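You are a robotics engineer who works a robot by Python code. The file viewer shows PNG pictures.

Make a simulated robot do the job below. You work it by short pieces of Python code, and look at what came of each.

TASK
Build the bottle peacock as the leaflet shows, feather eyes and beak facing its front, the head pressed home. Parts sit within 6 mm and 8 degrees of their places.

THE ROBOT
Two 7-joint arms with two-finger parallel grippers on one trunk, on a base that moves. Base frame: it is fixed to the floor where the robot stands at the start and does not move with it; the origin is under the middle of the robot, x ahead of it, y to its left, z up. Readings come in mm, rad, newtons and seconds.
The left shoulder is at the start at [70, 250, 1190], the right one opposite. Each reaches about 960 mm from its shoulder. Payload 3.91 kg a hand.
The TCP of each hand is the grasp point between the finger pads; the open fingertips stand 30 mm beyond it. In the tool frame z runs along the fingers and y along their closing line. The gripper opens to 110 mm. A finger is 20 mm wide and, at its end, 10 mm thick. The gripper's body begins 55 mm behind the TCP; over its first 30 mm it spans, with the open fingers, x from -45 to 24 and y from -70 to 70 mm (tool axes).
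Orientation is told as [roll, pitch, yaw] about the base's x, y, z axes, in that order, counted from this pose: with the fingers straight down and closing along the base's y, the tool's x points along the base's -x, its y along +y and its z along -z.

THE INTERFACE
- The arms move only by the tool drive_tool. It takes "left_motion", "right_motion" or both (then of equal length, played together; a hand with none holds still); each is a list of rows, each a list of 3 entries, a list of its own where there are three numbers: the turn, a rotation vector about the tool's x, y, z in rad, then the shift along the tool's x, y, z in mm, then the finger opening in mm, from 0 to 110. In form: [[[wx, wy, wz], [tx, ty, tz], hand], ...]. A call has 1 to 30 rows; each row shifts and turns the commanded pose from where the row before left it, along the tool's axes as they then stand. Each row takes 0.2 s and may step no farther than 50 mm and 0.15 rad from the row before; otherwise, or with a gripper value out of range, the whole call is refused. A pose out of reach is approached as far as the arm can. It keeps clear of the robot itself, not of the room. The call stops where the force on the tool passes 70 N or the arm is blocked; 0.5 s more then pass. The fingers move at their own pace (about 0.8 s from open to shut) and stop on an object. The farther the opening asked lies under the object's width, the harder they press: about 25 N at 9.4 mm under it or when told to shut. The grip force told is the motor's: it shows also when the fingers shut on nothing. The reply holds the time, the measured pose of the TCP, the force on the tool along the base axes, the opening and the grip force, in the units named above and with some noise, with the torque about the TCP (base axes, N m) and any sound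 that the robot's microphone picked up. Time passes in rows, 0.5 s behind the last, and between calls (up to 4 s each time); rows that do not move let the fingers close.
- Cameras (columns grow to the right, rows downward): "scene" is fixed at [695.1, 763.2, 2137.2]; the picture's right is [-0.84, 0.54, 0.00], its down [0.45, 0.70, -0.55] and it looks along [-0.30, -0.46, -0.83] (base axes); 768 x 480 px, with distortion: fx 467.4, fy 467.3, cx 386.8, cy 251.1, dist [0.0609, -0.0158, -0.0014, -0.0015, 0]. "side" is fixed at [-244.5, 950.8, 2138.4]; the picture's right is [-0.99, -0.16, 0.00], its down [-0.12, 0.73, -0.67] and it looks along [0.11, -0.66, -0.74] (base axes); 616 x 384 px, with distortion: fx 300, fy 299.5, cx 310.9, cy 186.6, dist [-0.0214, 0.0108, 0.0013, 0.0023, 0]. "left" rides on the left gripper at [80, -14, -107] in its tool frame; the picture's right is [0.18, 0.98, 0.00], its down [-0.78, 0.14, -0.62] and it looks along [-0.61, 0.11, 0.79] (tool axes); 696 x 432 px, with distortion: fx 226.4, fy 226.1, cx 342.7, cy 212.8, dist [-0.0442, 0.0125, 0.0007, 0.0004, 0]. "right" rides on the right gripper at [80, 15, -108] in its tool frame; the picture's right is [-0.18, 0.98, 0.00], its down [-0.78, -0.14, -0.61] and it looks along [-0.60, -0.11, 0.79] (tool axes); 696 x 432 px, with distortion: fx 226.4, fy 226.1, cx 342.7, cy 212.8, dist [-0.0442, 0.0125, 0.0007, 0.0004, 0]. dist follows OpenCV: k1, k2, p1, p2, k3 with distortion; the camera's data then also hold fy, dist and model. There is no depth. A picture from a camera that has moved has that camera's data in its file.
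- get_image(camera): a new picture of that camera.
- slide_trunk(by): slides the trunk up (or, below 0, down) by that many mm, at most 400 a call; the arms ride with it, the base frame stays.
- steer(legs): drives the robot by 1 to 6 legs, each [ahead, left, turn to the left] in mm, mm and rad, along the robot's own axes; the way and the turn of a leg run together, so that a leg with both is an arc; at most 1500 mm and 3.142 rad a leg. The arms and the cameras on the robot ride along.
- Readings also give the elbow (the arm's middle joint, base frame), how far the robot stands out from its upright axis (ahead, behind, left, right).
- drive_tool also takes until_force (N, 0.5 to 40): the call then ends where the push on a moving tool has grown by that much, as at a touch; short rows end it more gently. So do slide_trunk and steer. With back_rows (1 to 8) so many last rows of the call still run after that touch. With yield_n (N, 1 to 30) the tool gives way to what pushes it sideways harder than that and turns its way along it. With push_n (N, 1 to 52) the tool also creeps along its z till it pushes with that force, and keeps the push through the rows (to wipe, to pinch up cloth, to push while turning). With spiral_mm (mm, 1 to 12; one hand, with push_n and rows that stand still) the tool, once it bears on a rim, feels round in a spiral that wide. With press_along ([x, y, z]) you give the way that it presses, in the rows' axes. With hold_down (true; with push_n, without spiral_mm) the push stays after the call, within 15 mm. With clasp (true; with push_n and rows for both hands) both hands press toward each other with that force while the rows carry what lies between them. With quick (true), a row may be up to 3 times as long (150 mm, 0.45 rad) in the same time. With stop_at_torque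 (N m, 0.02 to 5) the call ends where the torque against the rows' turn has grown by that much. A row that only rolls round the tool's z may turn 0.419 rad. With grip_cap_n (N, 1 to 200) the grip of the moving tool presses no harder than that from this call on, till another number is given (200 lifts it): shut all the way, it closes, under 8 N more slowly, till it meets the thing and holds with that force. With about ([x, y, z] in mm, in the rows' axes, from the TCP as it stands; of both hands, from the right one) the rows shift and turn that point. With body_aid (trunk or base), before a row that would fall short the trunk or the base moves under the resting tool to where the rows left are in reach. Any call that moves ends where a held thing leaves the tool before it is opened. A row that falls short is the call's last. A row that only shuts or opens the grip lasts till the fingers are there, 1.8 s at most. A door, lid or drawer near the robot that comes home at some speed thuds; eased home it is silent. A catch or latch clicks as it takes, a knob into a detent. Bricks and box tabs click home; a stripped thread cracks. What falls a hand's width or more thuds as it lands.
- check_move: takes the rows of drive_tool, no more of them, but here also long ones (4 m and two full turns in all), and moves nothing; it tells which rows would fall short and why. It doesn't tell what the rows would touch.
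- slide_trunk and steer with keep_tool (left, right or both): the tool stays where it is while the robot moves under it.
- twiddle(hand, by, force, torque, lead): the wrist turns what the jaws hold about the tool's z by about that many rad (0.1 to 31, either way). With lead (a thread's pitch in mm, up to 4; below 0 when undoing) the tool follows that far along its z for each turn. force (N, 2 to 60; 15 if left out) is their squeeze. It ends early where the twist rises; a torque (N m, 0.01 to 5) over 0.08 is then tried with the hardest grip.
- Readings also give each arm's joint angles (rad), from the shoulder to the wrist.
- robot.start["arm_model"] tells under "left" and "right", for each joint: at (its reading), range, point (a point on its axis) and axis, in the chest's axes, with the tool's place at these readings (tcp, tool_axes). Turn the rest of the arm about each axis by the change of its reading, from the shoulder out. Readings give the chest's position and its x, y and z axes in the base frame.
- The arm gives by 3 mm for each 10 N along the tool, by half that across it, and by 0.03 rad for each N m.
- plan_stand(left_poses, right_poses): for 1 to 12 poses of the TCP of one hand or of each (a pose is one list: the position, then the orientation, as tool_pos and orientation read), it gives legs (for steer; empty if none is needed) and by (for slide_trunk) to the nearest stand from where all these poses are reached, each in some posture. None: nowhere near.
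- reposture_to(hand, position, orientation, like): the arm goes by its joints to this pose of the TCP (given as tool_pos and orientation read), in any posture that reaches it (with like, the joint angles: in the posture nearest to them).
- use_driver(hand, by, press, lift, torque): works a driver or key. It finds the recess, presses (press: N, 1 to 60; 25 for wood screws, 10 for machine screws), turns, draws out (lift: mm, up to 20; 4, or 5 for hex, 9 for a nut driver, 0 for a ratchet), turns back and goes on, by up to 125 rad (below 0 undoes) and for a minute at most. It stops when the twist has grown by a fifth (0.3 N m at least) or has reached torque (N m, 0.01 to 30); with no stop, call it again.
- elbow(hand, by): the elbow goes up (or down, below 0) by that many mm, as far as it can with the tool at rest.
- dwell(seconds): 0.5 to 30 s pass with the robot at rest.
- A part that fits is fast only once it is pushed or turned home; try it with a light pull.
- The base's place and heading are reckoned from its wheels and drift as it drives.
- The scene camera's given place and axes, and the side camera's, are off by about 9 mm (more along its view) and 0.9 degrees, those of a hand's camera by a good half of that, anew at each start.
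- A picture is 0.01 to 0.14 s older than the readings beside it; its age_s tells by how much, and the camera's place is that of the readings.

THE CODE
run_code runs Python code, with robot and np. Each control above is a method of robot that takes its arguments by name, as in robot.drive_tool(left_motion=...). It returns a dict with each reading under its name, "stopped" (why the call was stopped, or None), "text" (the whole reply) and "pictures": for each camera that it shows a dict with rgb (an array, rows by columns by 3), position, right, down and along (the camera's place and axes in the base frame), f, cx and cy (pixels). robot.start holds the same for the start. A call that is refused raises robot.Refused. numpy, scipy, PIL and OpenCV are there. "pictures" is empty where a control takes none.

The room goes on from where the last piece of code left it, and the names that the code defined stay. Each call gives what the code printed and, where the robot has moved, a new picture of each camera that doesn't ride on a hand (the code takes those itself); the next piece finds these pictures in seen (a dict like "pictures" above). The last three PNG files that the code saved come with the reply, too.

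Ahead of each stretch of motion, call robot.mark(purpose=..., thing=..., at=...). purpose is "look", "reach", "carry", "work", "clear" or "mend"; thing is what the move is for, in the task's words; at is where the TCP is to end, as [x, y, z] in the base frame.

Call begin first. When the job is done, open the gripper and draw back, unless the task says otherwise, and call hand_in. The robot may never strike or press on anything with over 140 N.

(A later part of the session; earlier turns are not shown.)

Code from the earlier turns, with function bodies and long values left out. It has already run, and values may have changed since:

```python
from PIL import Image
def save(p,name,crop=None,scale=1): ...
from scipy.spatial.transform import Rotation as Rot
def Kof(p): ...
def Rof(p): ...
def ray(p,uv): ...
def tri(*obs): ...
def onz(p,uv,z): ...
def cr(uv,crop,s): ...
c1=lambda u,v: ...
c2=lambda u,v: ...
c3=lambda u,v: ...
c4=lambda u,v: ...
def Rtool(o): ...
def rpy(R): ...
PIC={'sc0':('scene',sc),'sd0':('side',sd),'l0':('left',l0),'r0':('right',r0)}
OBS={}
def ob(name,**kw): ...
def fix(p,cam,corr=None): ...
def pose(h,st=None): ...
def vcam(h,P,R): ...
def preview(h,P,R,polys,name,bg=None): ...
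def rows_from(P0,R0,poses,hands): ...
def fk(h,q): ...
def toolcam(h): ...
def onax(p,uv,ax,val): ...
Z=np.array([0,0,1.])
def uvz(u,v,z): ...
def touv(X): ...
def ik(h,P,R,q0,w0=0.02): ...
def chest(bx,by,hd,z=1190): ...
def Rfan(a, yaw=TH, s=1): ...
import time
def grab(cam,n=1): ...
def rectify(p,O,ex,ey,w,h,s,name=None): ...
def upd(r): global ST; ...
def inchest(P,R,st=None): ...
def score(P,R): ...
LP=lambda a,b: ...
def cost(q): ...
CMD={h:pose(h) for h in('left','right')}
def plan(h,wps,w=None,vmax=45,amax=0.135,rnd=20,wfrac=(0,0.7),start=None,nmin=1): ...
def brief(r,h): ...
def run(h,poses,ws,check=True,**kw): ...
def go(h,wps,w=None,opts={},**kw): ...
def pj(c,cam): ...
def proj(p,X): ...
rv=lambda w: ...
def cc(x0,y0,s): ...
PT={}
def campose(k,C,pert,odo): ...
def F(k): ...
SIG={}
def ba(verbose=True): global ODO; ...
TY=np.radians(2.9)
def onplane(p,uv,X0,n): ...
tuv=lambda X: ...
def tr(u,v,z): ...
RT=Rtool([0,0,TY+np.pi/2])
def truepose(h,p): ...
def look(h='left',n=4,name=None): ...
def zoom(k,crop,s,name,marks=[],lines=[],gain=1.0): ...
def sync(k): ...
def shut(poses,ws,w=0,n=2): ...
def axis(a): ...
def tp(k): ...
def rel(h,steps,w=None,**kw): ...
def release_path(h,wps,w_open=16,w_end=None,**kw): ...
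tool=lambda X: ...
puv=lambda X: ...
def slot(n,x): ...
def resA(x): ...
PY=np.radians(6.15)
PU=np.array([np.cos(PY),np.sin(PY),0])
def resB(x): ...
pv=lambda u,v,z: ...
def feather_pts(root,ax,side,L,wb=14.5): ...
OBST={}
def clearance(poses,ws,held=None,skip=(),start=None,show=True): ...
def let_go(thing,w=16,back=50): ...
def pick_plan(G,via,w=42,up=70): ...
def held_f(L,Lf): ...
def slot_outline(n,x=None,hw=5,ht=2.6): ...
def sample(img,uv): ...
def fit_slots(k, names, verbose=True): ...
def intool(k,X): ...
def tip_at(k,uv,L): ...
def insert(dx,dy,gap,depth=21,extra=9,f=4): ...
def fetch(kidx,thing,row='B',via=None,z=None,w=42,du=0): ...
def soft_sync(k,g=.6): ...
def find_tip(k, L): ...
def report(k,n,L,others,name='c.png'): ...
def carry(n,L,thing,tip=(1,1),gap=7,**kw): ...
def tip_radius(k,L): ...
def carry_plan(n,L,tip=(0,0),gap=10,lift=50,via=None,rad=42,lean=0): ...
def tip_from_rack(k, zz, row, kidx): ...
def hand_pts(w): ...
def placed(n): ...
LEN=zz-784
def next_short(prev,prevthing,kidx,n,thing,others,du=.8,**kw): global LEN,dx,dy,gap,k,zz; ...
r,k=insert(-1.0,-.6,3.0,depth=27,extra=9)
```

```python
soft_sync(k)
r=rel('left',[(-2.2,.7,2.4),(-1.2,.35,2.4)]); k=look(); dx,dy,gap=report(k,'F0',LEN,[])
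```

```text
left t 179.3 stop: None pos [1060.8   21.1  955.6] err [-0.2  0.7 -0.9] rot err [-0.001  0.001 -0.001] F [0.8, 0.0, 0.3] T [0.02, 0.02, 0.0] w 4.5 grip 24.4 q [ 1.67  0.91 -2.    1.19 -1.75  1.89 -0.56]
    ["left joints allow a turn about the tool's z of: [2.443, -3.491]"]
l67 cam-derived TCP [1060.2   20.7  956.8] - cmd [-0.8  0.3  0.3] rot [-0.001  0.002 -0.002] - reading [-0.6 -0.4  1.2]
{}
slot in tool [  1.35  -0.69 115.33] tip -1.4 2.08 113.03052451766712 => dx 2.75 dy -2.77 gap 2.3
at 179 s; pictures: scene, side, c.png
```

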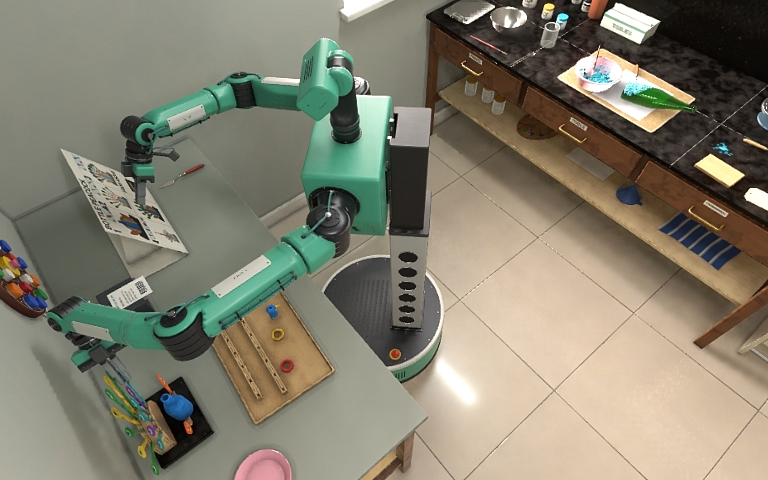

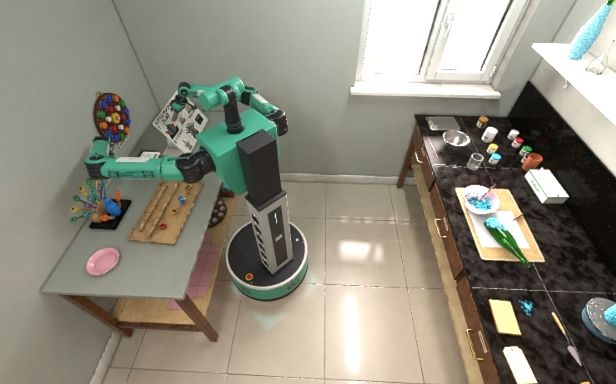

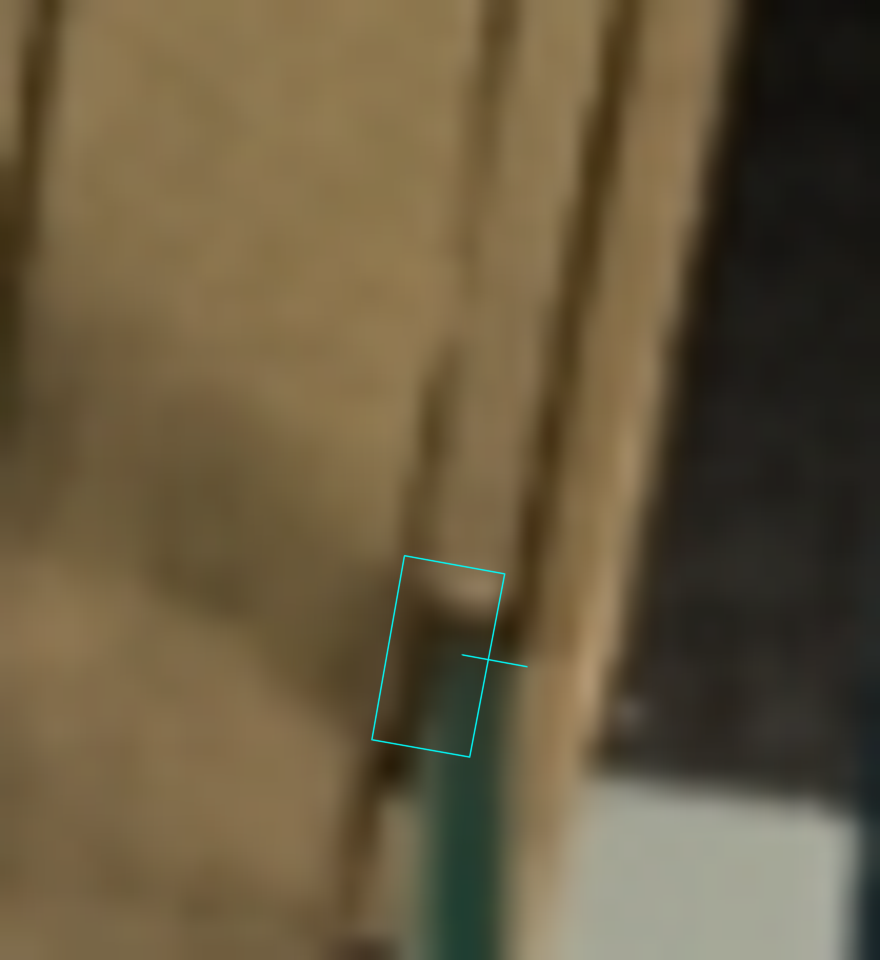

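```python
r,k=insert(-.2,-.8,2.5,depth=27,extra=9); print('tip radius',tip_radius(k,LEN))
zoom(k,(250,70,430,280),4.5,'c.png',gain=1.4)
zoom('l60',(380,80,470,275),7,'a.png',gain=1.6); zoom('l56',(360,10,540,220),6,'b.png',gain=1.6)
```

```text
left t 182.2 stop: stopped in row 12 (left hand): the force on the tool changed by as much as was asked; the commanded pose now lies on the row's line, as far along as the tool got pos [1059.6   40.6  934.2] err [ 0.6 -5.4  6.4] rot err [-0.006  0.001 -0.002] F [0.3, -0.1, -1.3] T [-0.09, -0.03, -0.01] w 4.5 grip 25.3 q [ 1.65  0.94 -2.01  1.21 -1.77  1.85 -0.56]
    ["left joints allow a turn about the tool's z of: [2.443, -3.491]", "stopped in row 12 (left hand): the force on the tool changed by as much as was asked; the commanded pose now lies on the row's line, as far along as the tool got"]
l68 cam-derived TCP [1059.1   39.9  935.5] - cmd [-0.5 -0.7  1.3] rot [ 0.002 -0.001  0.001] - reading [-0.5 -0.7  1.3]
went [-0.5 -0.5 29.4] depth past gap 26.9
tip radius 42.99903841787038
at 182 s; pictures: scene, side, c.png, a.png, b.png
```

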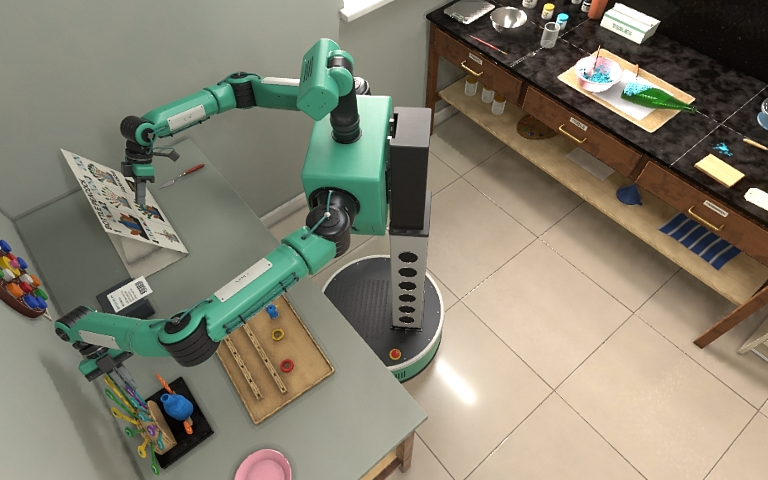

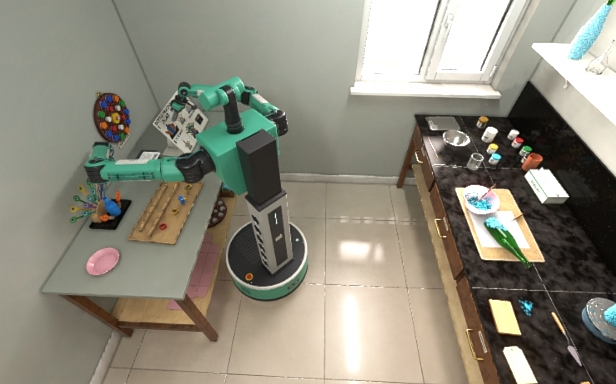

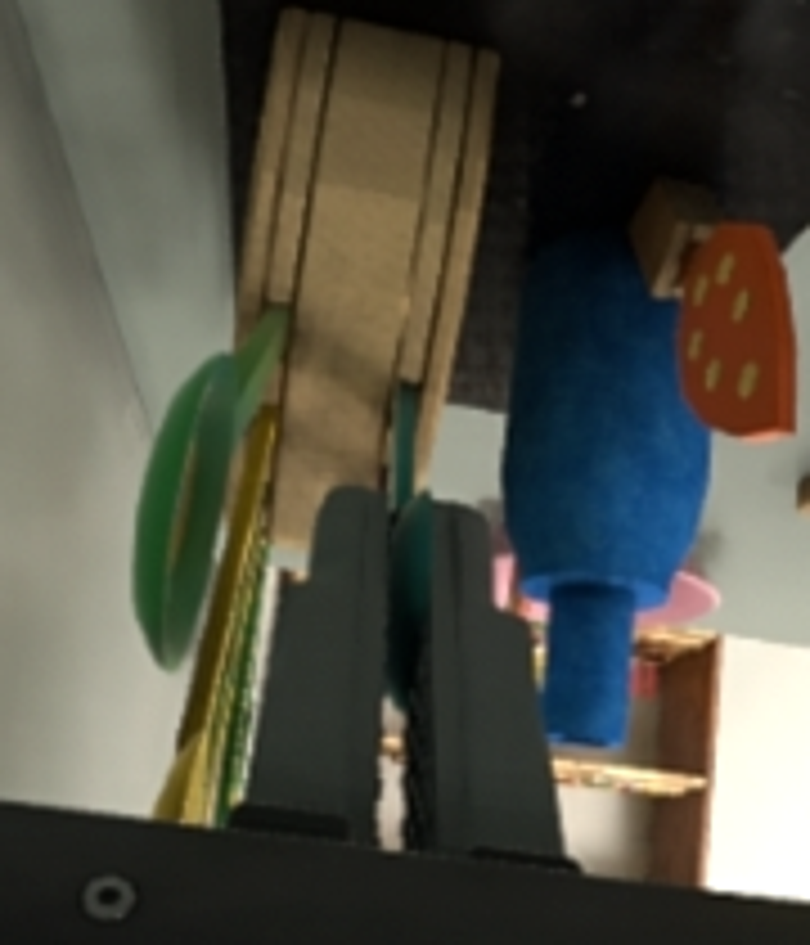

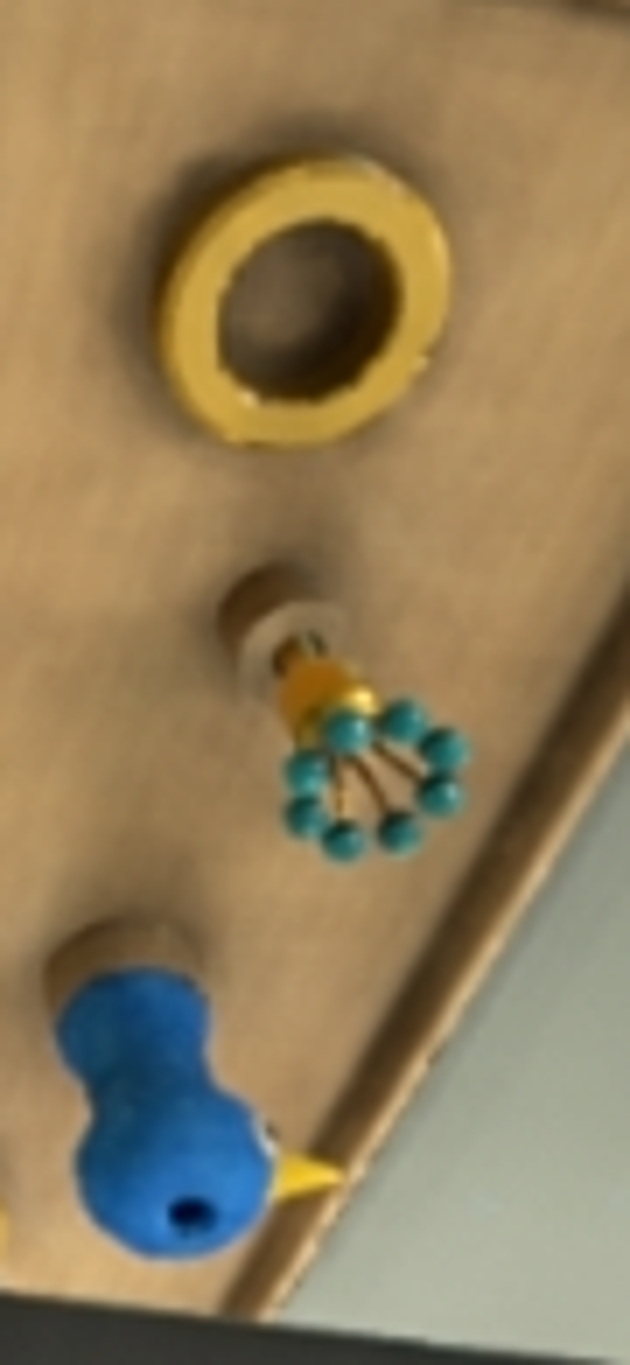

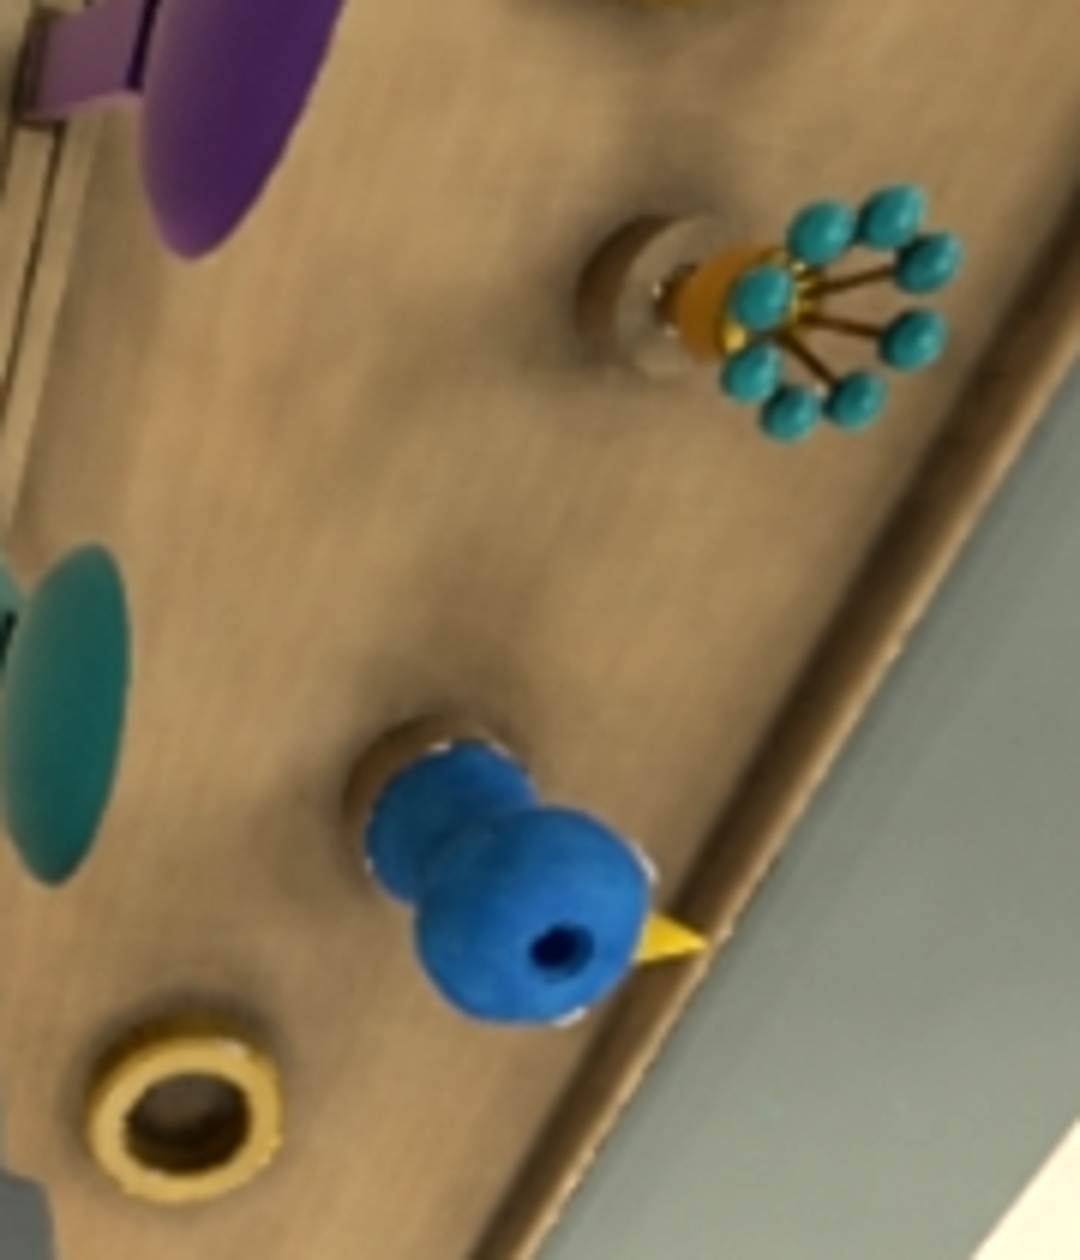

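```python
a=cc(380,80,7); b=cc(360,10,6); c15=cc(0,0,1.5)
ob('gold2',l60=a(309,311),l65=c15(676,88),l40=c15(729,156),l35=c15(693,230),l31=c15(778,65))
ob('gold1',l56=b(186,1116),l44=c4(853,201),l52=c15(610,231),l48=c15(685,39),l18=c4(932,266))
ob('red',l48=c15(577,222),l13=c4(892,260))
ob('headtop',l60=a(191,1214),l56=b(561,952),l52=c15(732,149),l65=c15(641,327),l18=c4(1131,148),l27=c15(779,216))
ob('beak',l60=a(346,1177),l56=b(712,943),l52=c15(770,156),l65=c15(678,321),l44=c4(1132,37))
ob('crest',l60=a(374,781),l56=b(840,314),l65=c15(694,207))
ob('btop',l45=cc(230,60,4.5)(861,115),l54=cc(250,70,4.5)(742,470),l58=cc(250,70,4.5)(679,614),l51=cc(250,70,4)(651,181),l55=cc(250,70,4)(608,330))
for k_ in list(PIC):
    if PIC[k_][0]=='left' and not any(k_ in o for o in OBS.values()): pass
PICALL=dict(PIC); PIC={k_:v for k_,v in PICALL.items() if any(k_ in o for o in OBS.values())}
for k_ in PIC: SIG[k_]=0.9
t=time.time(); s=ba(('gold','red','head','beak','crest','btop')); print(time.time()-t)
PIC=PICALL
```

```text
cost 111.8885207481636 n 317 
left [ 0.011  0.01  -0.006  1.772 -2.497 -7.808] +- [0.001 0.001 0.001 0.186 0.487 0.628] 
right [0.001 0.001 0.01  6.348 0.491 1.369] odo [ 0.676 -3.082  0.003]
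red [694.3 171.3 792.5] sd [0.6 0.6 1.2] 
gold1 [674.3  65.8 794.1] sd [0.5 0.5 0.9] 
gold2 [ 677.8 -122.7  793.5] sd [0.5 0.5 0.9] {'sc0': [0.1, -0.0], 'l0': [-1.0, 0.2], 'r0': [-0.2, -0.2], 'r1': [-0.1, -0.1], 'l3': [-0.1, 0.0], 'l60': [0.1, -0.3], 'l65': [-0.2, 0.4], 'l40': [0.1, -0.1], 'l35': [-0.0, 0.1], 'l31': [-0.1, 0.1]}
headtop [654.9  -1.2 843.5] sd [0.5 0.5 0.8] 
btop [990.1 135.7 928.6] sd [0.4 0.5 0.7] 
beak [624.5  -2.7 829.2] sd [0.5 0.5 0.8] 
crest [658.5 -76.  833.8] sd [0.5 0.5 0.9] 
40.09143352508545
at 182 s; pictures: none, as the robot has not moved
```

```python
th=np.linspace(0,2*np.pi,49)
def ring(C,r,z=None,R=np.eye(3)): 
    C=np.array(C,float); 
    if z is not None: C[2]=z
    return C+(np.stack([np.cos(th),np.sin(th),0*th],1)*r)@R.T
def tile(items,name,s=8,half=32,gain=1.5):
    ims=[]
    for k_,C,lines in items:
        uv=proj(F(k_),C); x0,y0=int(uv[0])-half,int(uv[1])-half; zoom(k_,(x0,y0,x0+2*half,y0+2*half),s,'_t.png',lines=lines,gain=gain); ims.append(np.array(Image.open('_t.png')))
    n=3 if len(ims)>4 else 2
    while len(ims)%n: ims.append(ims[0]*0)
    Image.fromarray(np.vstack([np.hstack(ims[i:i+n]) for i in range(0,len(ims),n)])).save(name)
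    import os; os.remove('_t.png')
g2,g1,rd=PT['gold2'],PT['gold1'],PT['red']
RL=lambda C:[ring(C,17.5,794.5),ring(C,11.5,794.5),ring(C,17.5,784)]
tile([('l60',g2,RL(g2)),('l31',g2,RL(g2)),('r1',g2,RL(g2)),('l44',g1,RL(g1)),('l48',rd,RL(rd)),('l13',rd,RL(rd))],'a.png',s=7,half=36)
bt=PT['btop']; BL_=[ring(bt,10.5),ring(bt,8),ring(bt,10.5,895),ring(bt,19,895)]
tile([(k_,bt-Z*15,BL_) for k_ in('l10','l63','l68','l27','l18','l54')],'b.png',s=5,half=50)
hd=PT['headtop']; HL=[ring(hd,3.5),ring(hd,15,830),ring(hd,13,800),ring(hd,14,784)]
tile([(k_,hd-Z*25,HL) for k_ in('l60','l52','l18','l3','l7','l0')],'c.png',s=5,half=50)
```

```text
at 182 s; pictures: a.png, b.png, c.png
```

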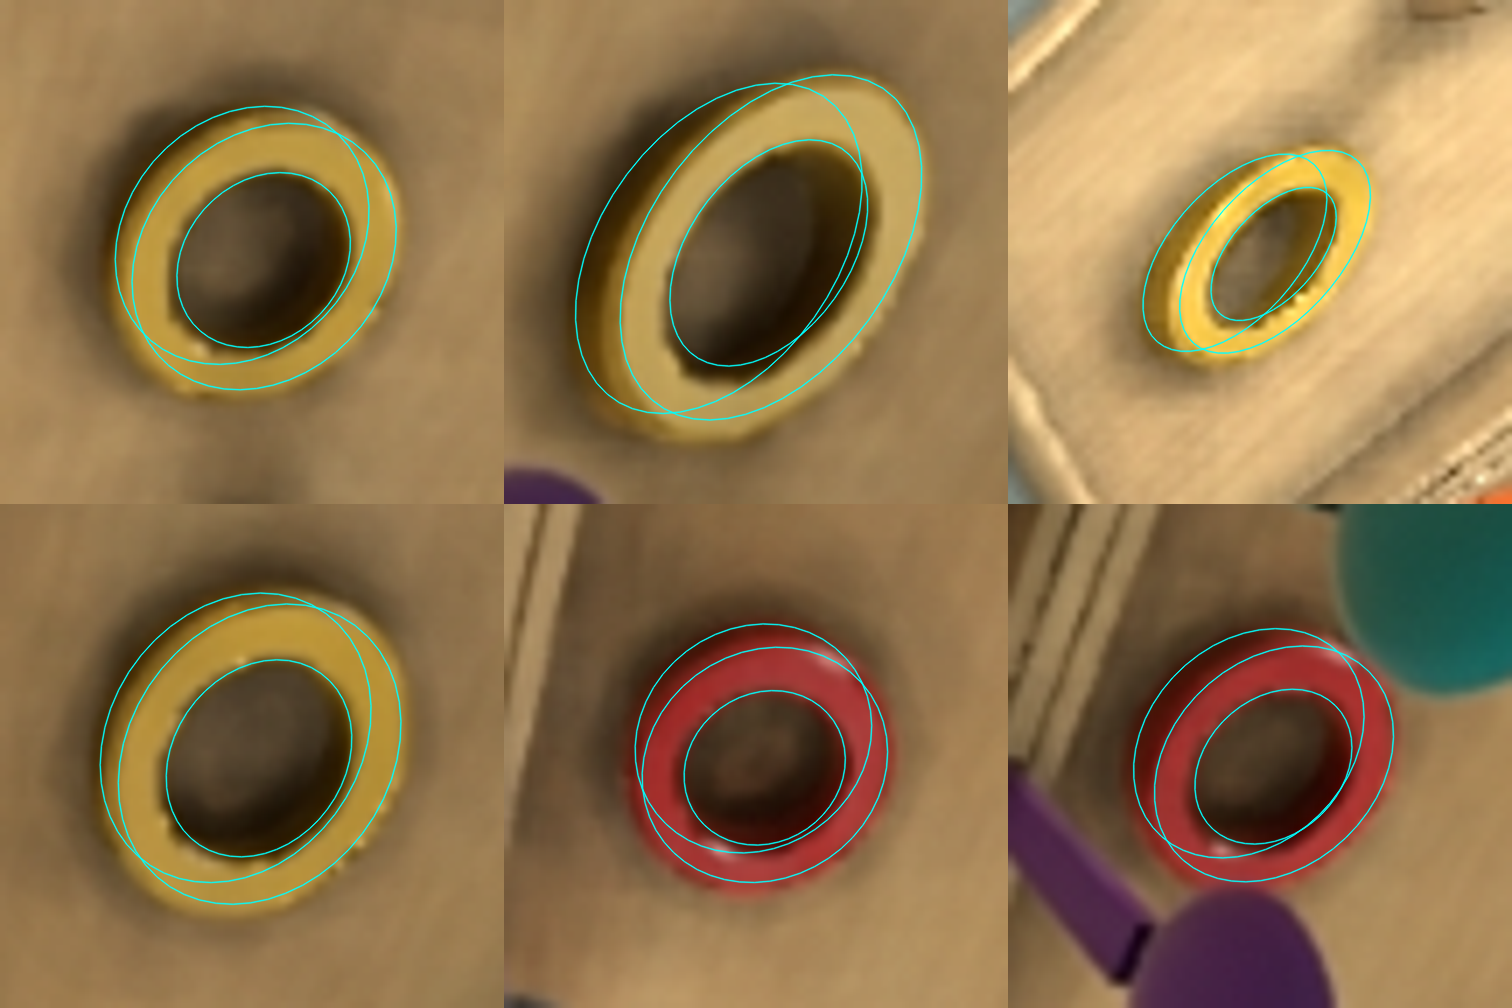

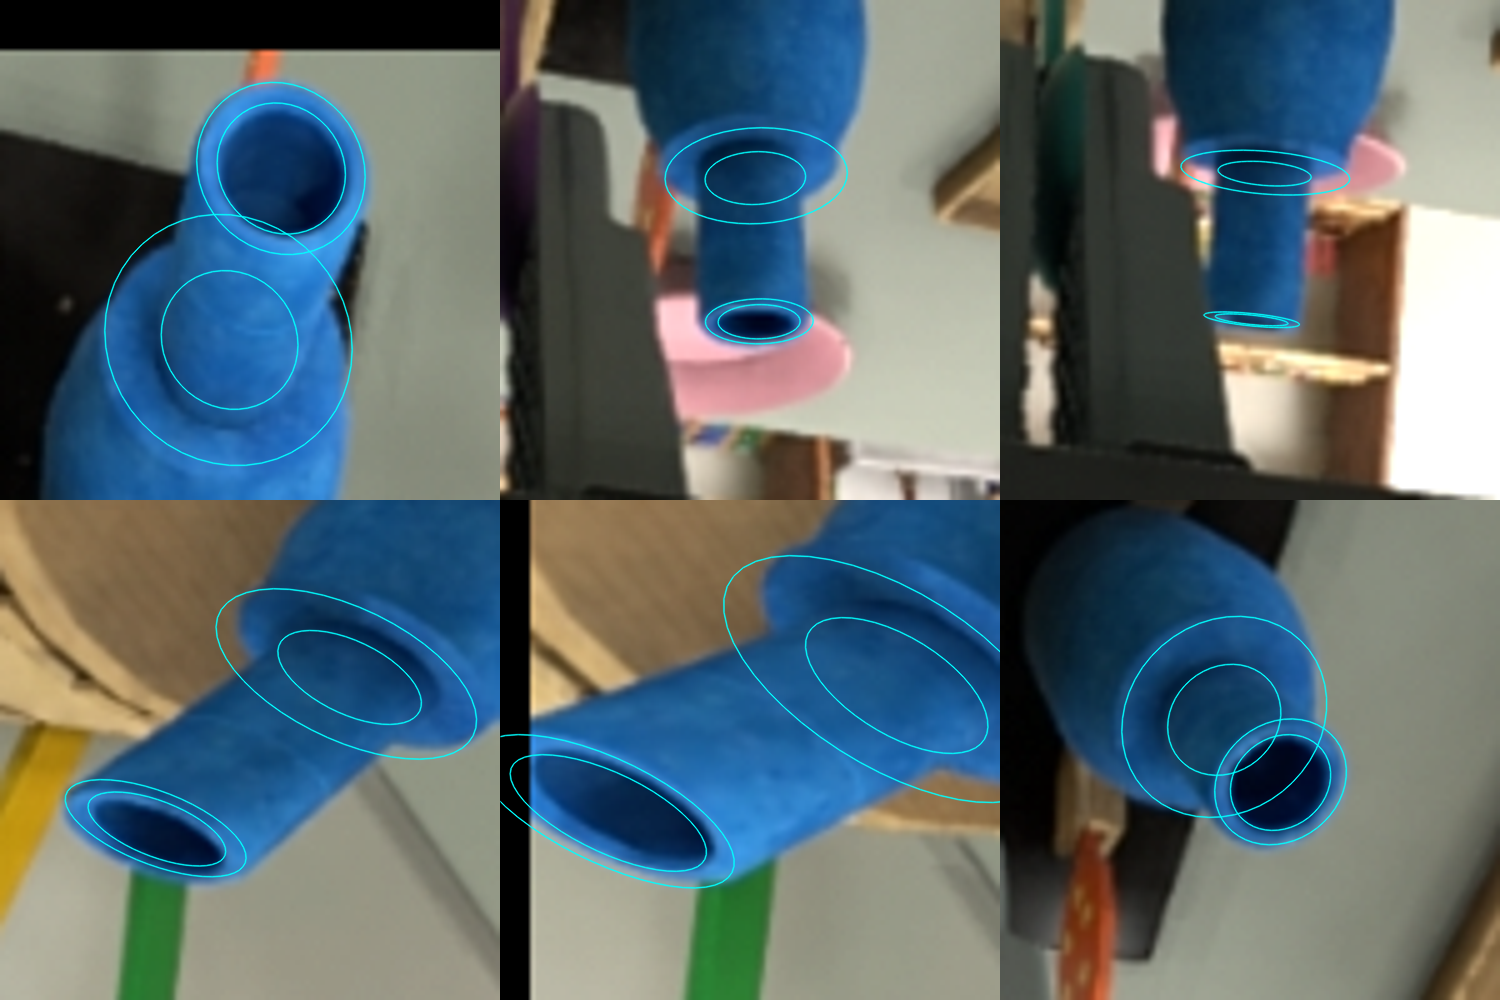

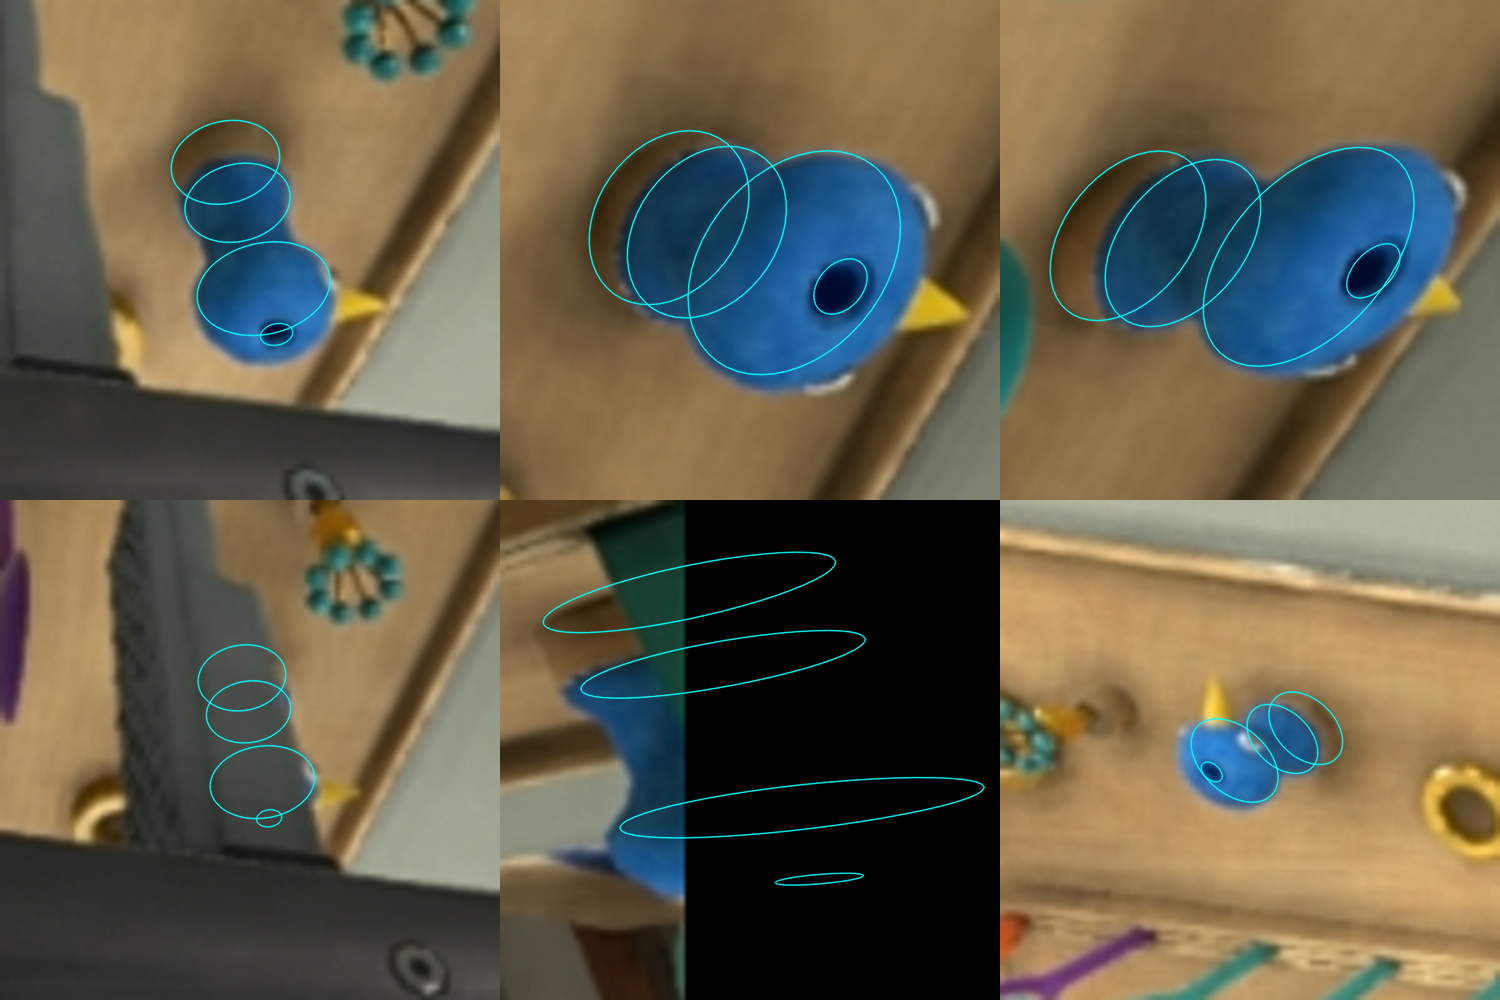

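```python
r=let_go('a short teal feather',w=13,back=44); placed('F0')
k=look(); soft_sync(k); zoom(k,(250,70,430,280),4,'a.png',gain=1.4)
def cyl(C,r_,z0,z1): return np.vstack([ring(C,r_,z)[:-1:3] for z in np.arange(z0,z1+.1,4)])
OBST['head']=np.vstack([cyl(hd,15,784,844),[PT['beak']]]); OBST['crest']=cyl(PT['crest'],13,790,838)
G=np.array([g2[0],g2[1],816.]); P,R=CMD['left']; A=P-R[:,2]*14-PU*60
poses,ws=plan('left',[(A,R),((A+G)/2*[1,1,0]+Z*965,Rot.from_matrix([R,RT]).mean().as_matrix()),(G+Z*60,RT),(G,RT)],w=56,rnd=25,wfrac=(.15,.6)); res=clearance(poses,ws)
assert all(v[0]>6 for v in res.values())
robot.mark(purpose='reach',thing='a gold ring',at=G.round().tolist())
r=run('left',*shut(poses,ws,w=25,n=3))
k=look(); P,R=tp(k); zoom(k,(260,110,430,270),6,'c.png',gain=1.5,lines=[ring(P+R@[0,0,P[2]-795],19),ring(P+R@[0,0,P[2]-795],12)])
```

```text
left t 183.7 stop: None pos [1061.9   10.1  967.3] err [-0.9 -0.9 -0.2] rot err [ 0.003 -0.002 -0.002] F [-0.2, 0.2, 0.8] T [-0.04, 0.0, 0.04] w 12.5 grip 0.0 q [ 1.68  0.89 -1.99  1.18 -1.76  1.92 -0.56]
    ["left joints allow a turn about the tool's z of: [2.443, -3.491]"]
l69 cam-derived TCP [1061.8   11.   967.4] - cmd [-1.  -0.  -0.1] rot [ 0.004 -0.003 -0.003] - reading [-0.1  0.9  0.1]
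clear {('hand', 'pB1'): (11.2, 0), ('hand', 'pB0'): (12.0, 0), ('hand', 'pF0'): (10.9, 0), ('hand', 'crest'): (21.6, 10)}
left t 188.3 stop: None pos [ 679.5 -120.9  816. ] err [1.7 1.8 0. ] rot err [ 0.003  0.002 -0.   ] F [-0.6, -0.1, 0.9] T [0.02, 0.03, 0.0] w 37.7 grip 25.1 q [ 1.4   0.97 -2.    2.27 -2.03  1.22  0.56]
    ["left joints allow a turn about the tool's z of: [3.665, -2.618]"]
l70 cam-derived TCP [ 679.3 -121.8  815.7] - cmd [ 1.5  0.9 -0.3] rot [0.003 0.002 0.001] - reading [-0.2 -0.9 -0.3]
at 188 s; pictures: scene, side, a.png, c.png
```

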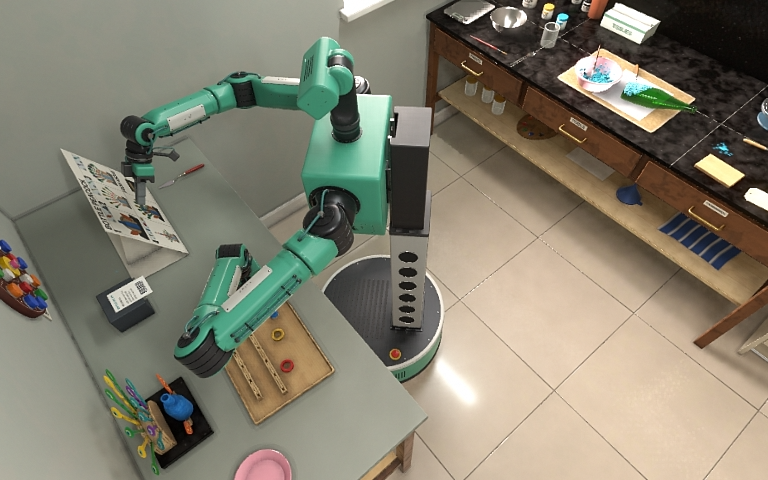

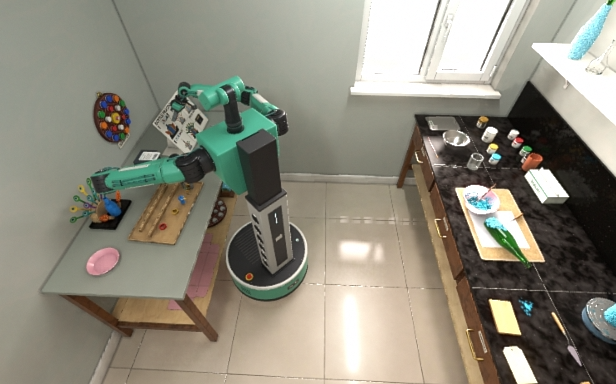

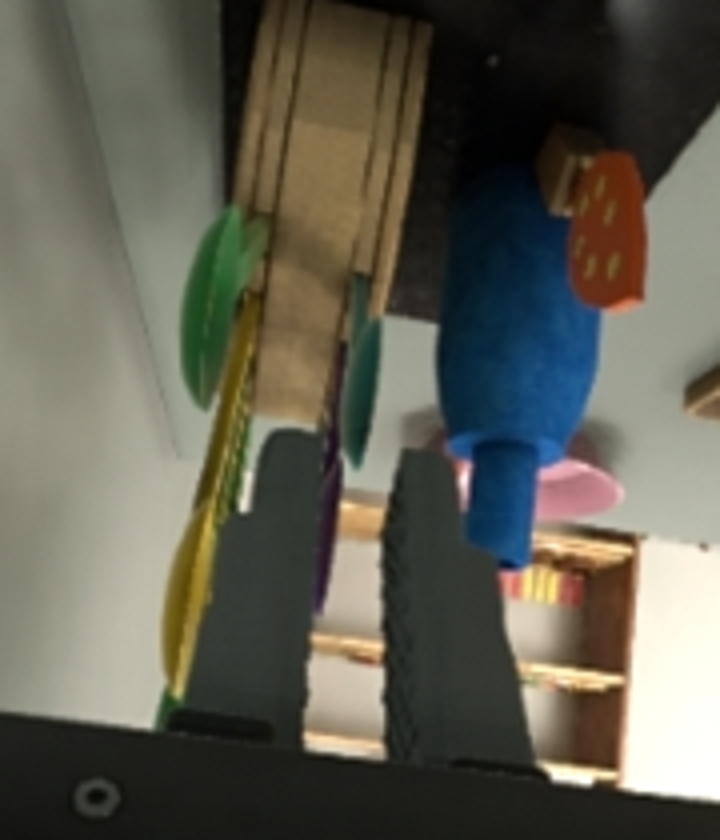

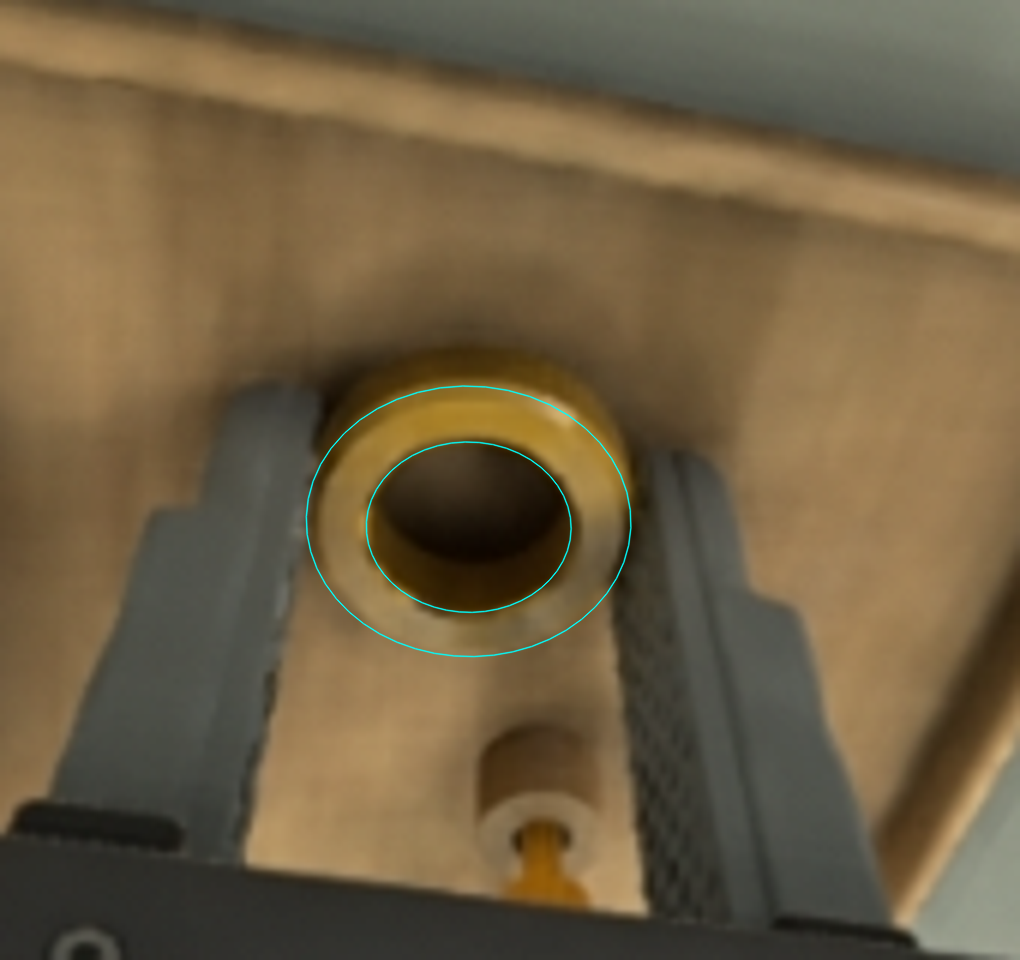

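```python
soft_sync(k); RB=Rtool([0,0,PY]); RT0=Rtool([0,0,TY])
bt=PT['btop']; ring_held=np.vstack([ring([0,0,z],r_)[:-1:2] for z in(21,32) for r_ in(12.5,19)])
def to_neck(thing,off,gap,held,target=None,lift=45,Rf=None,skip=()):
    Rf=RB if Rf is None else Rf; target=bt if target is None else target
    P0,R0=CMD['left']; pre=target+Z*gap-Rf@np.array(off); M=(P0+pre)/2; M[2]=pre[2]-5
    poses,ws=plan('left',[(P0+Z*lift,R0),(M,Rot.from_matrix([R0,Rf]).mean().as_matrix()),(pre-PU*45+Z*25,Rf),(pre+Z*20,Rf),(pre,Rf)],rnd=22)
    res=clearance(poses,ws,held,skip=skip); assert all(v[0]>5 for v in res.values())
    robot.mark(purpose='carry',thing=thing,at=pre.round().tolist()); r=run('left',poses,ws); return look()
k=to_neck('a gold ring',[.2,.4,32],9,ring_held)
P,R=tp(k); zoom(k,(280,100,400,240),8,'c.png',gain=1.5,lines=[ring(P+R@[.2,.4,20.7],12.5),ring(bt,11),ring(bt,8),ring(bt,11,891),ring(bt,19,891)]); zoom(k,(0,0,696,432),2,'l.png',gain=1.3)
print(intool(k,bt))
```

```text
clear {('hand', 'bottle'): (11.7, 15), ('hand', 'crest'): (13.9, 2), ('held', 'bottle'): (9.6, 15), ('held', 'crest'): (16.4, 2)}
left t 192.1 stop: None pos [990.9 136.5 968.1] err [ 0.6  1.2 -1.5] rot err [-0.005 -0.001  0.002] F [0.7, 1.3, -0.4] T [0.02, -0.01, 0.01] w 37.7 grip 24.7 q [ 1.64  1.56 -1.71  1.67 -1.58  1.5  -2.25]
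    ["left joints allow a turn about the tool's z of: [0.698, -5.236]"]
l71 cam-derived TCP [991.5 135.2 969.5] - cmd [ 1.2 -0.1 -0.1] rot [-0.006 -0.002  0.003] - reading [ 0.6 -1.3  1.4]
[ 1.401  0.858 40.935]
at 192 s; pictures: scene, side, c.png, l.png
```

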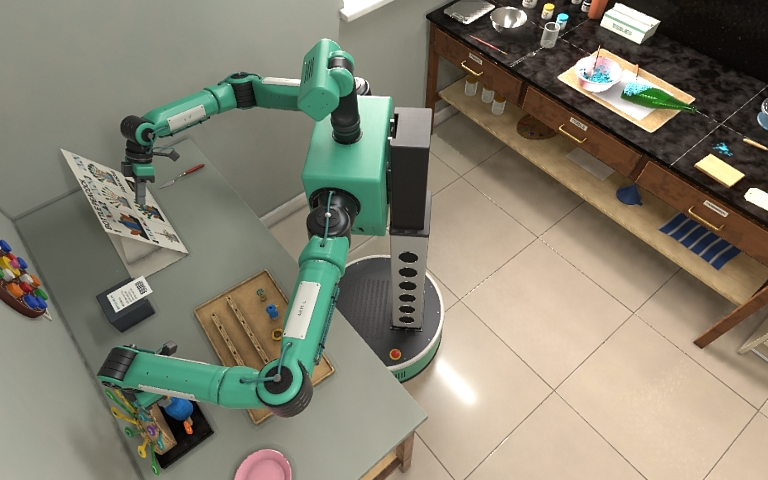

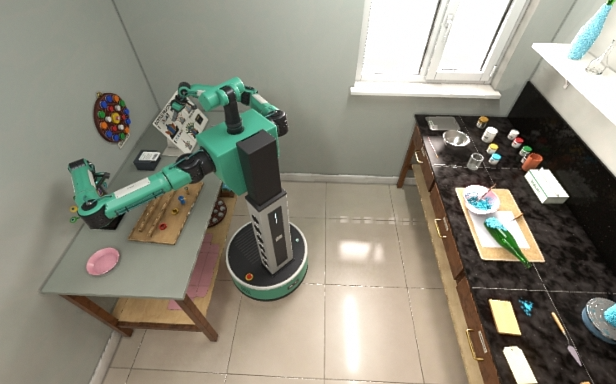

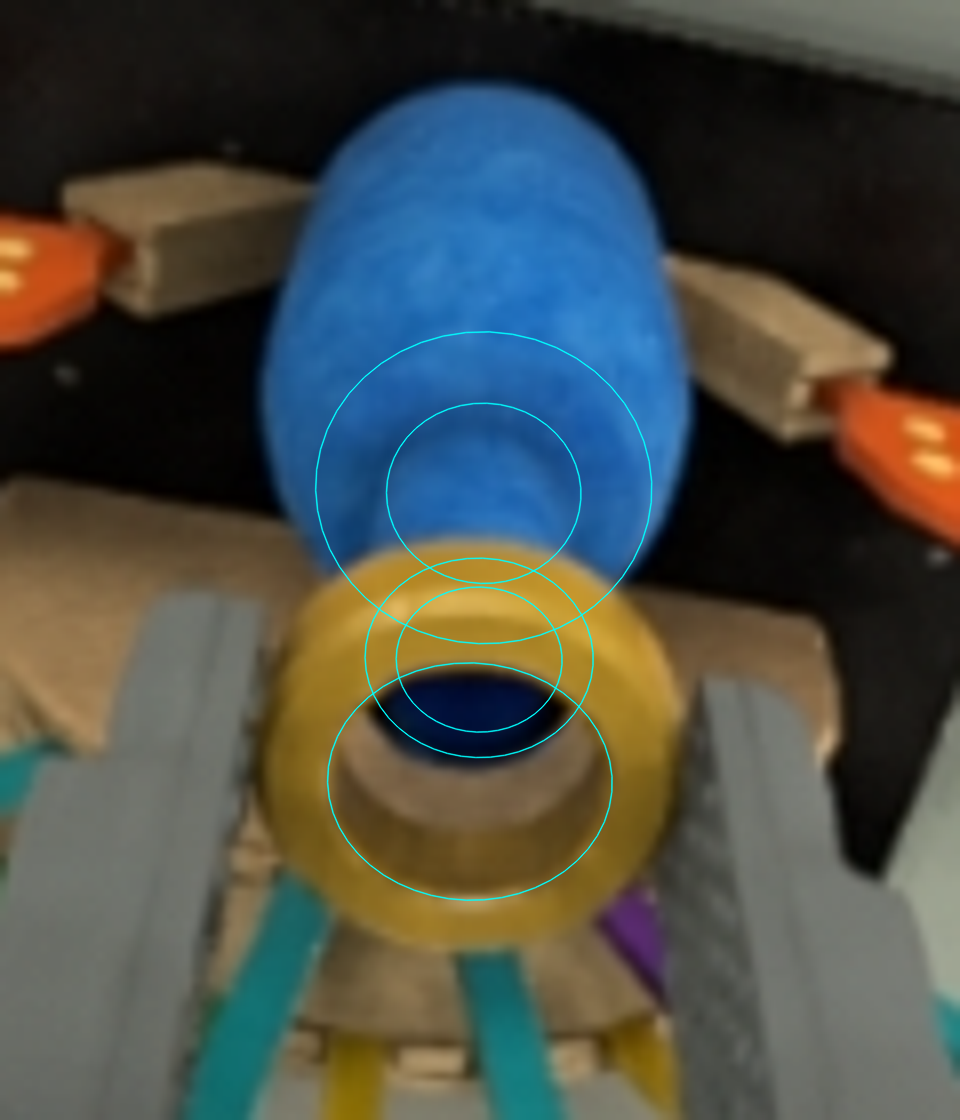

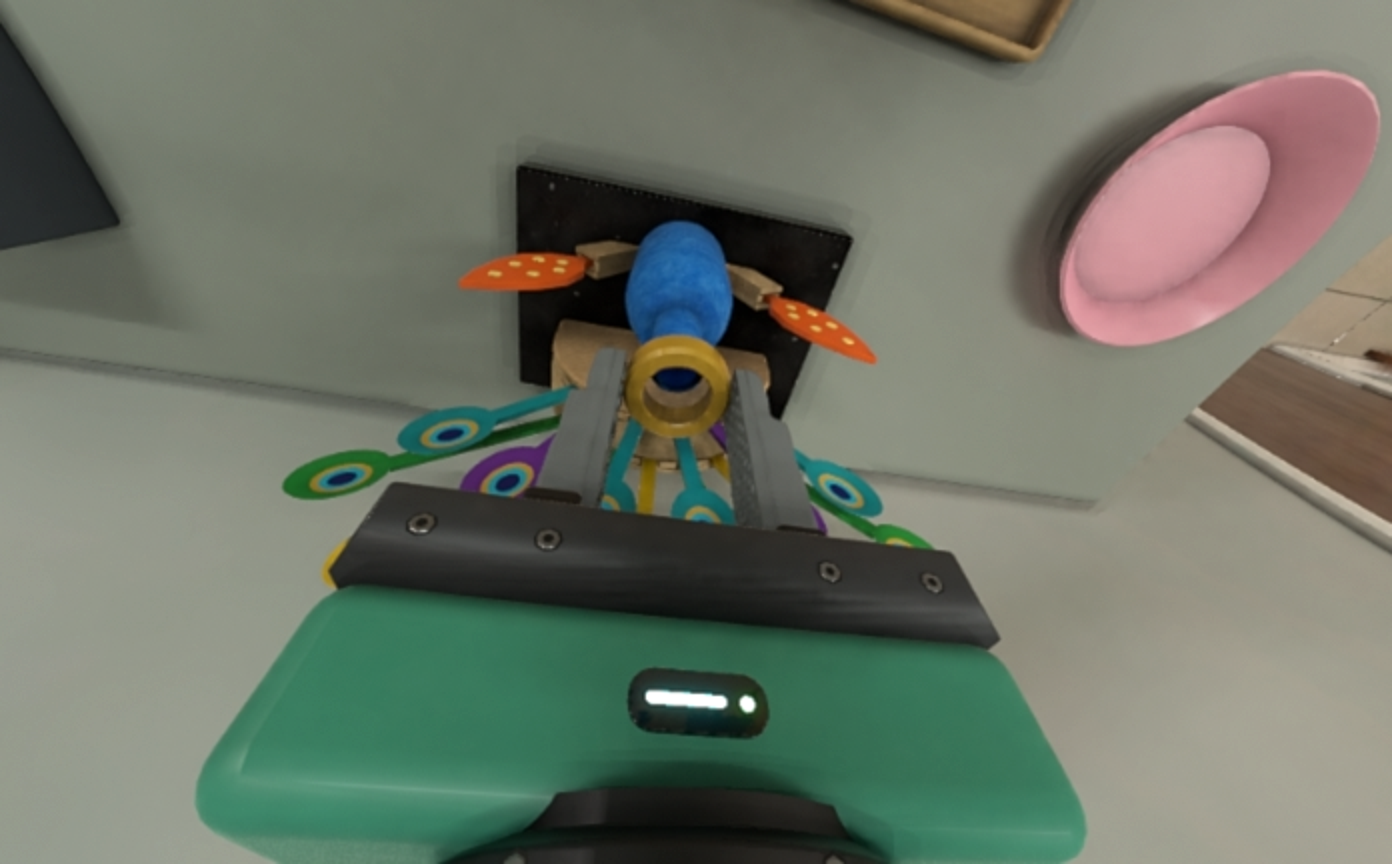

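```python
soft_sync(k)
r,k=insert(.2,-.7,8.5,depth=37,extra=8,f=4); print('ring bottom z',CMD['left'][0][2]-32)
zoom(k,(260,100,420,270),6,'c.png',gain=1.5)
```

```text
left t 193.7 stop: stopped in row 5 (left hand): the force on the tool changed by as much as was asked; the commanded pose now lies on the row's line, as far along as the tool got pos [990.2 134.2 958.6] err [-0.5 -0.6 44. ] rot err [-0.001 -0.001  0.004] F [0.5, 1.7, 0.7] T [0.05, -0.03, 0.0] w 37.7 grip 24.8 q [ 1.62  1.55 -1.72  1.67 -1.58  1.47 -2.24]
    ["left joints allow a turn about the tool's z of: [0.698, -5.236]", "stopped in row 5 (left hand): the force on the tool changed by as much as was asked; the commanded pose now lies on the row's line, as far along as the tool got"]
l72 cam-derived TCP [990.8 134.5 959.3] - cmd [0.6 0.3 0.7] rot [-0.002 -0.    -0.   ] - reading [0.6 0.3 0.7]
went [ 0.5 -1.2 10.2] depth past gap 1.7
ring bottom z 926.952119651804
at 194 s; pictures: scene, side, c.png
```

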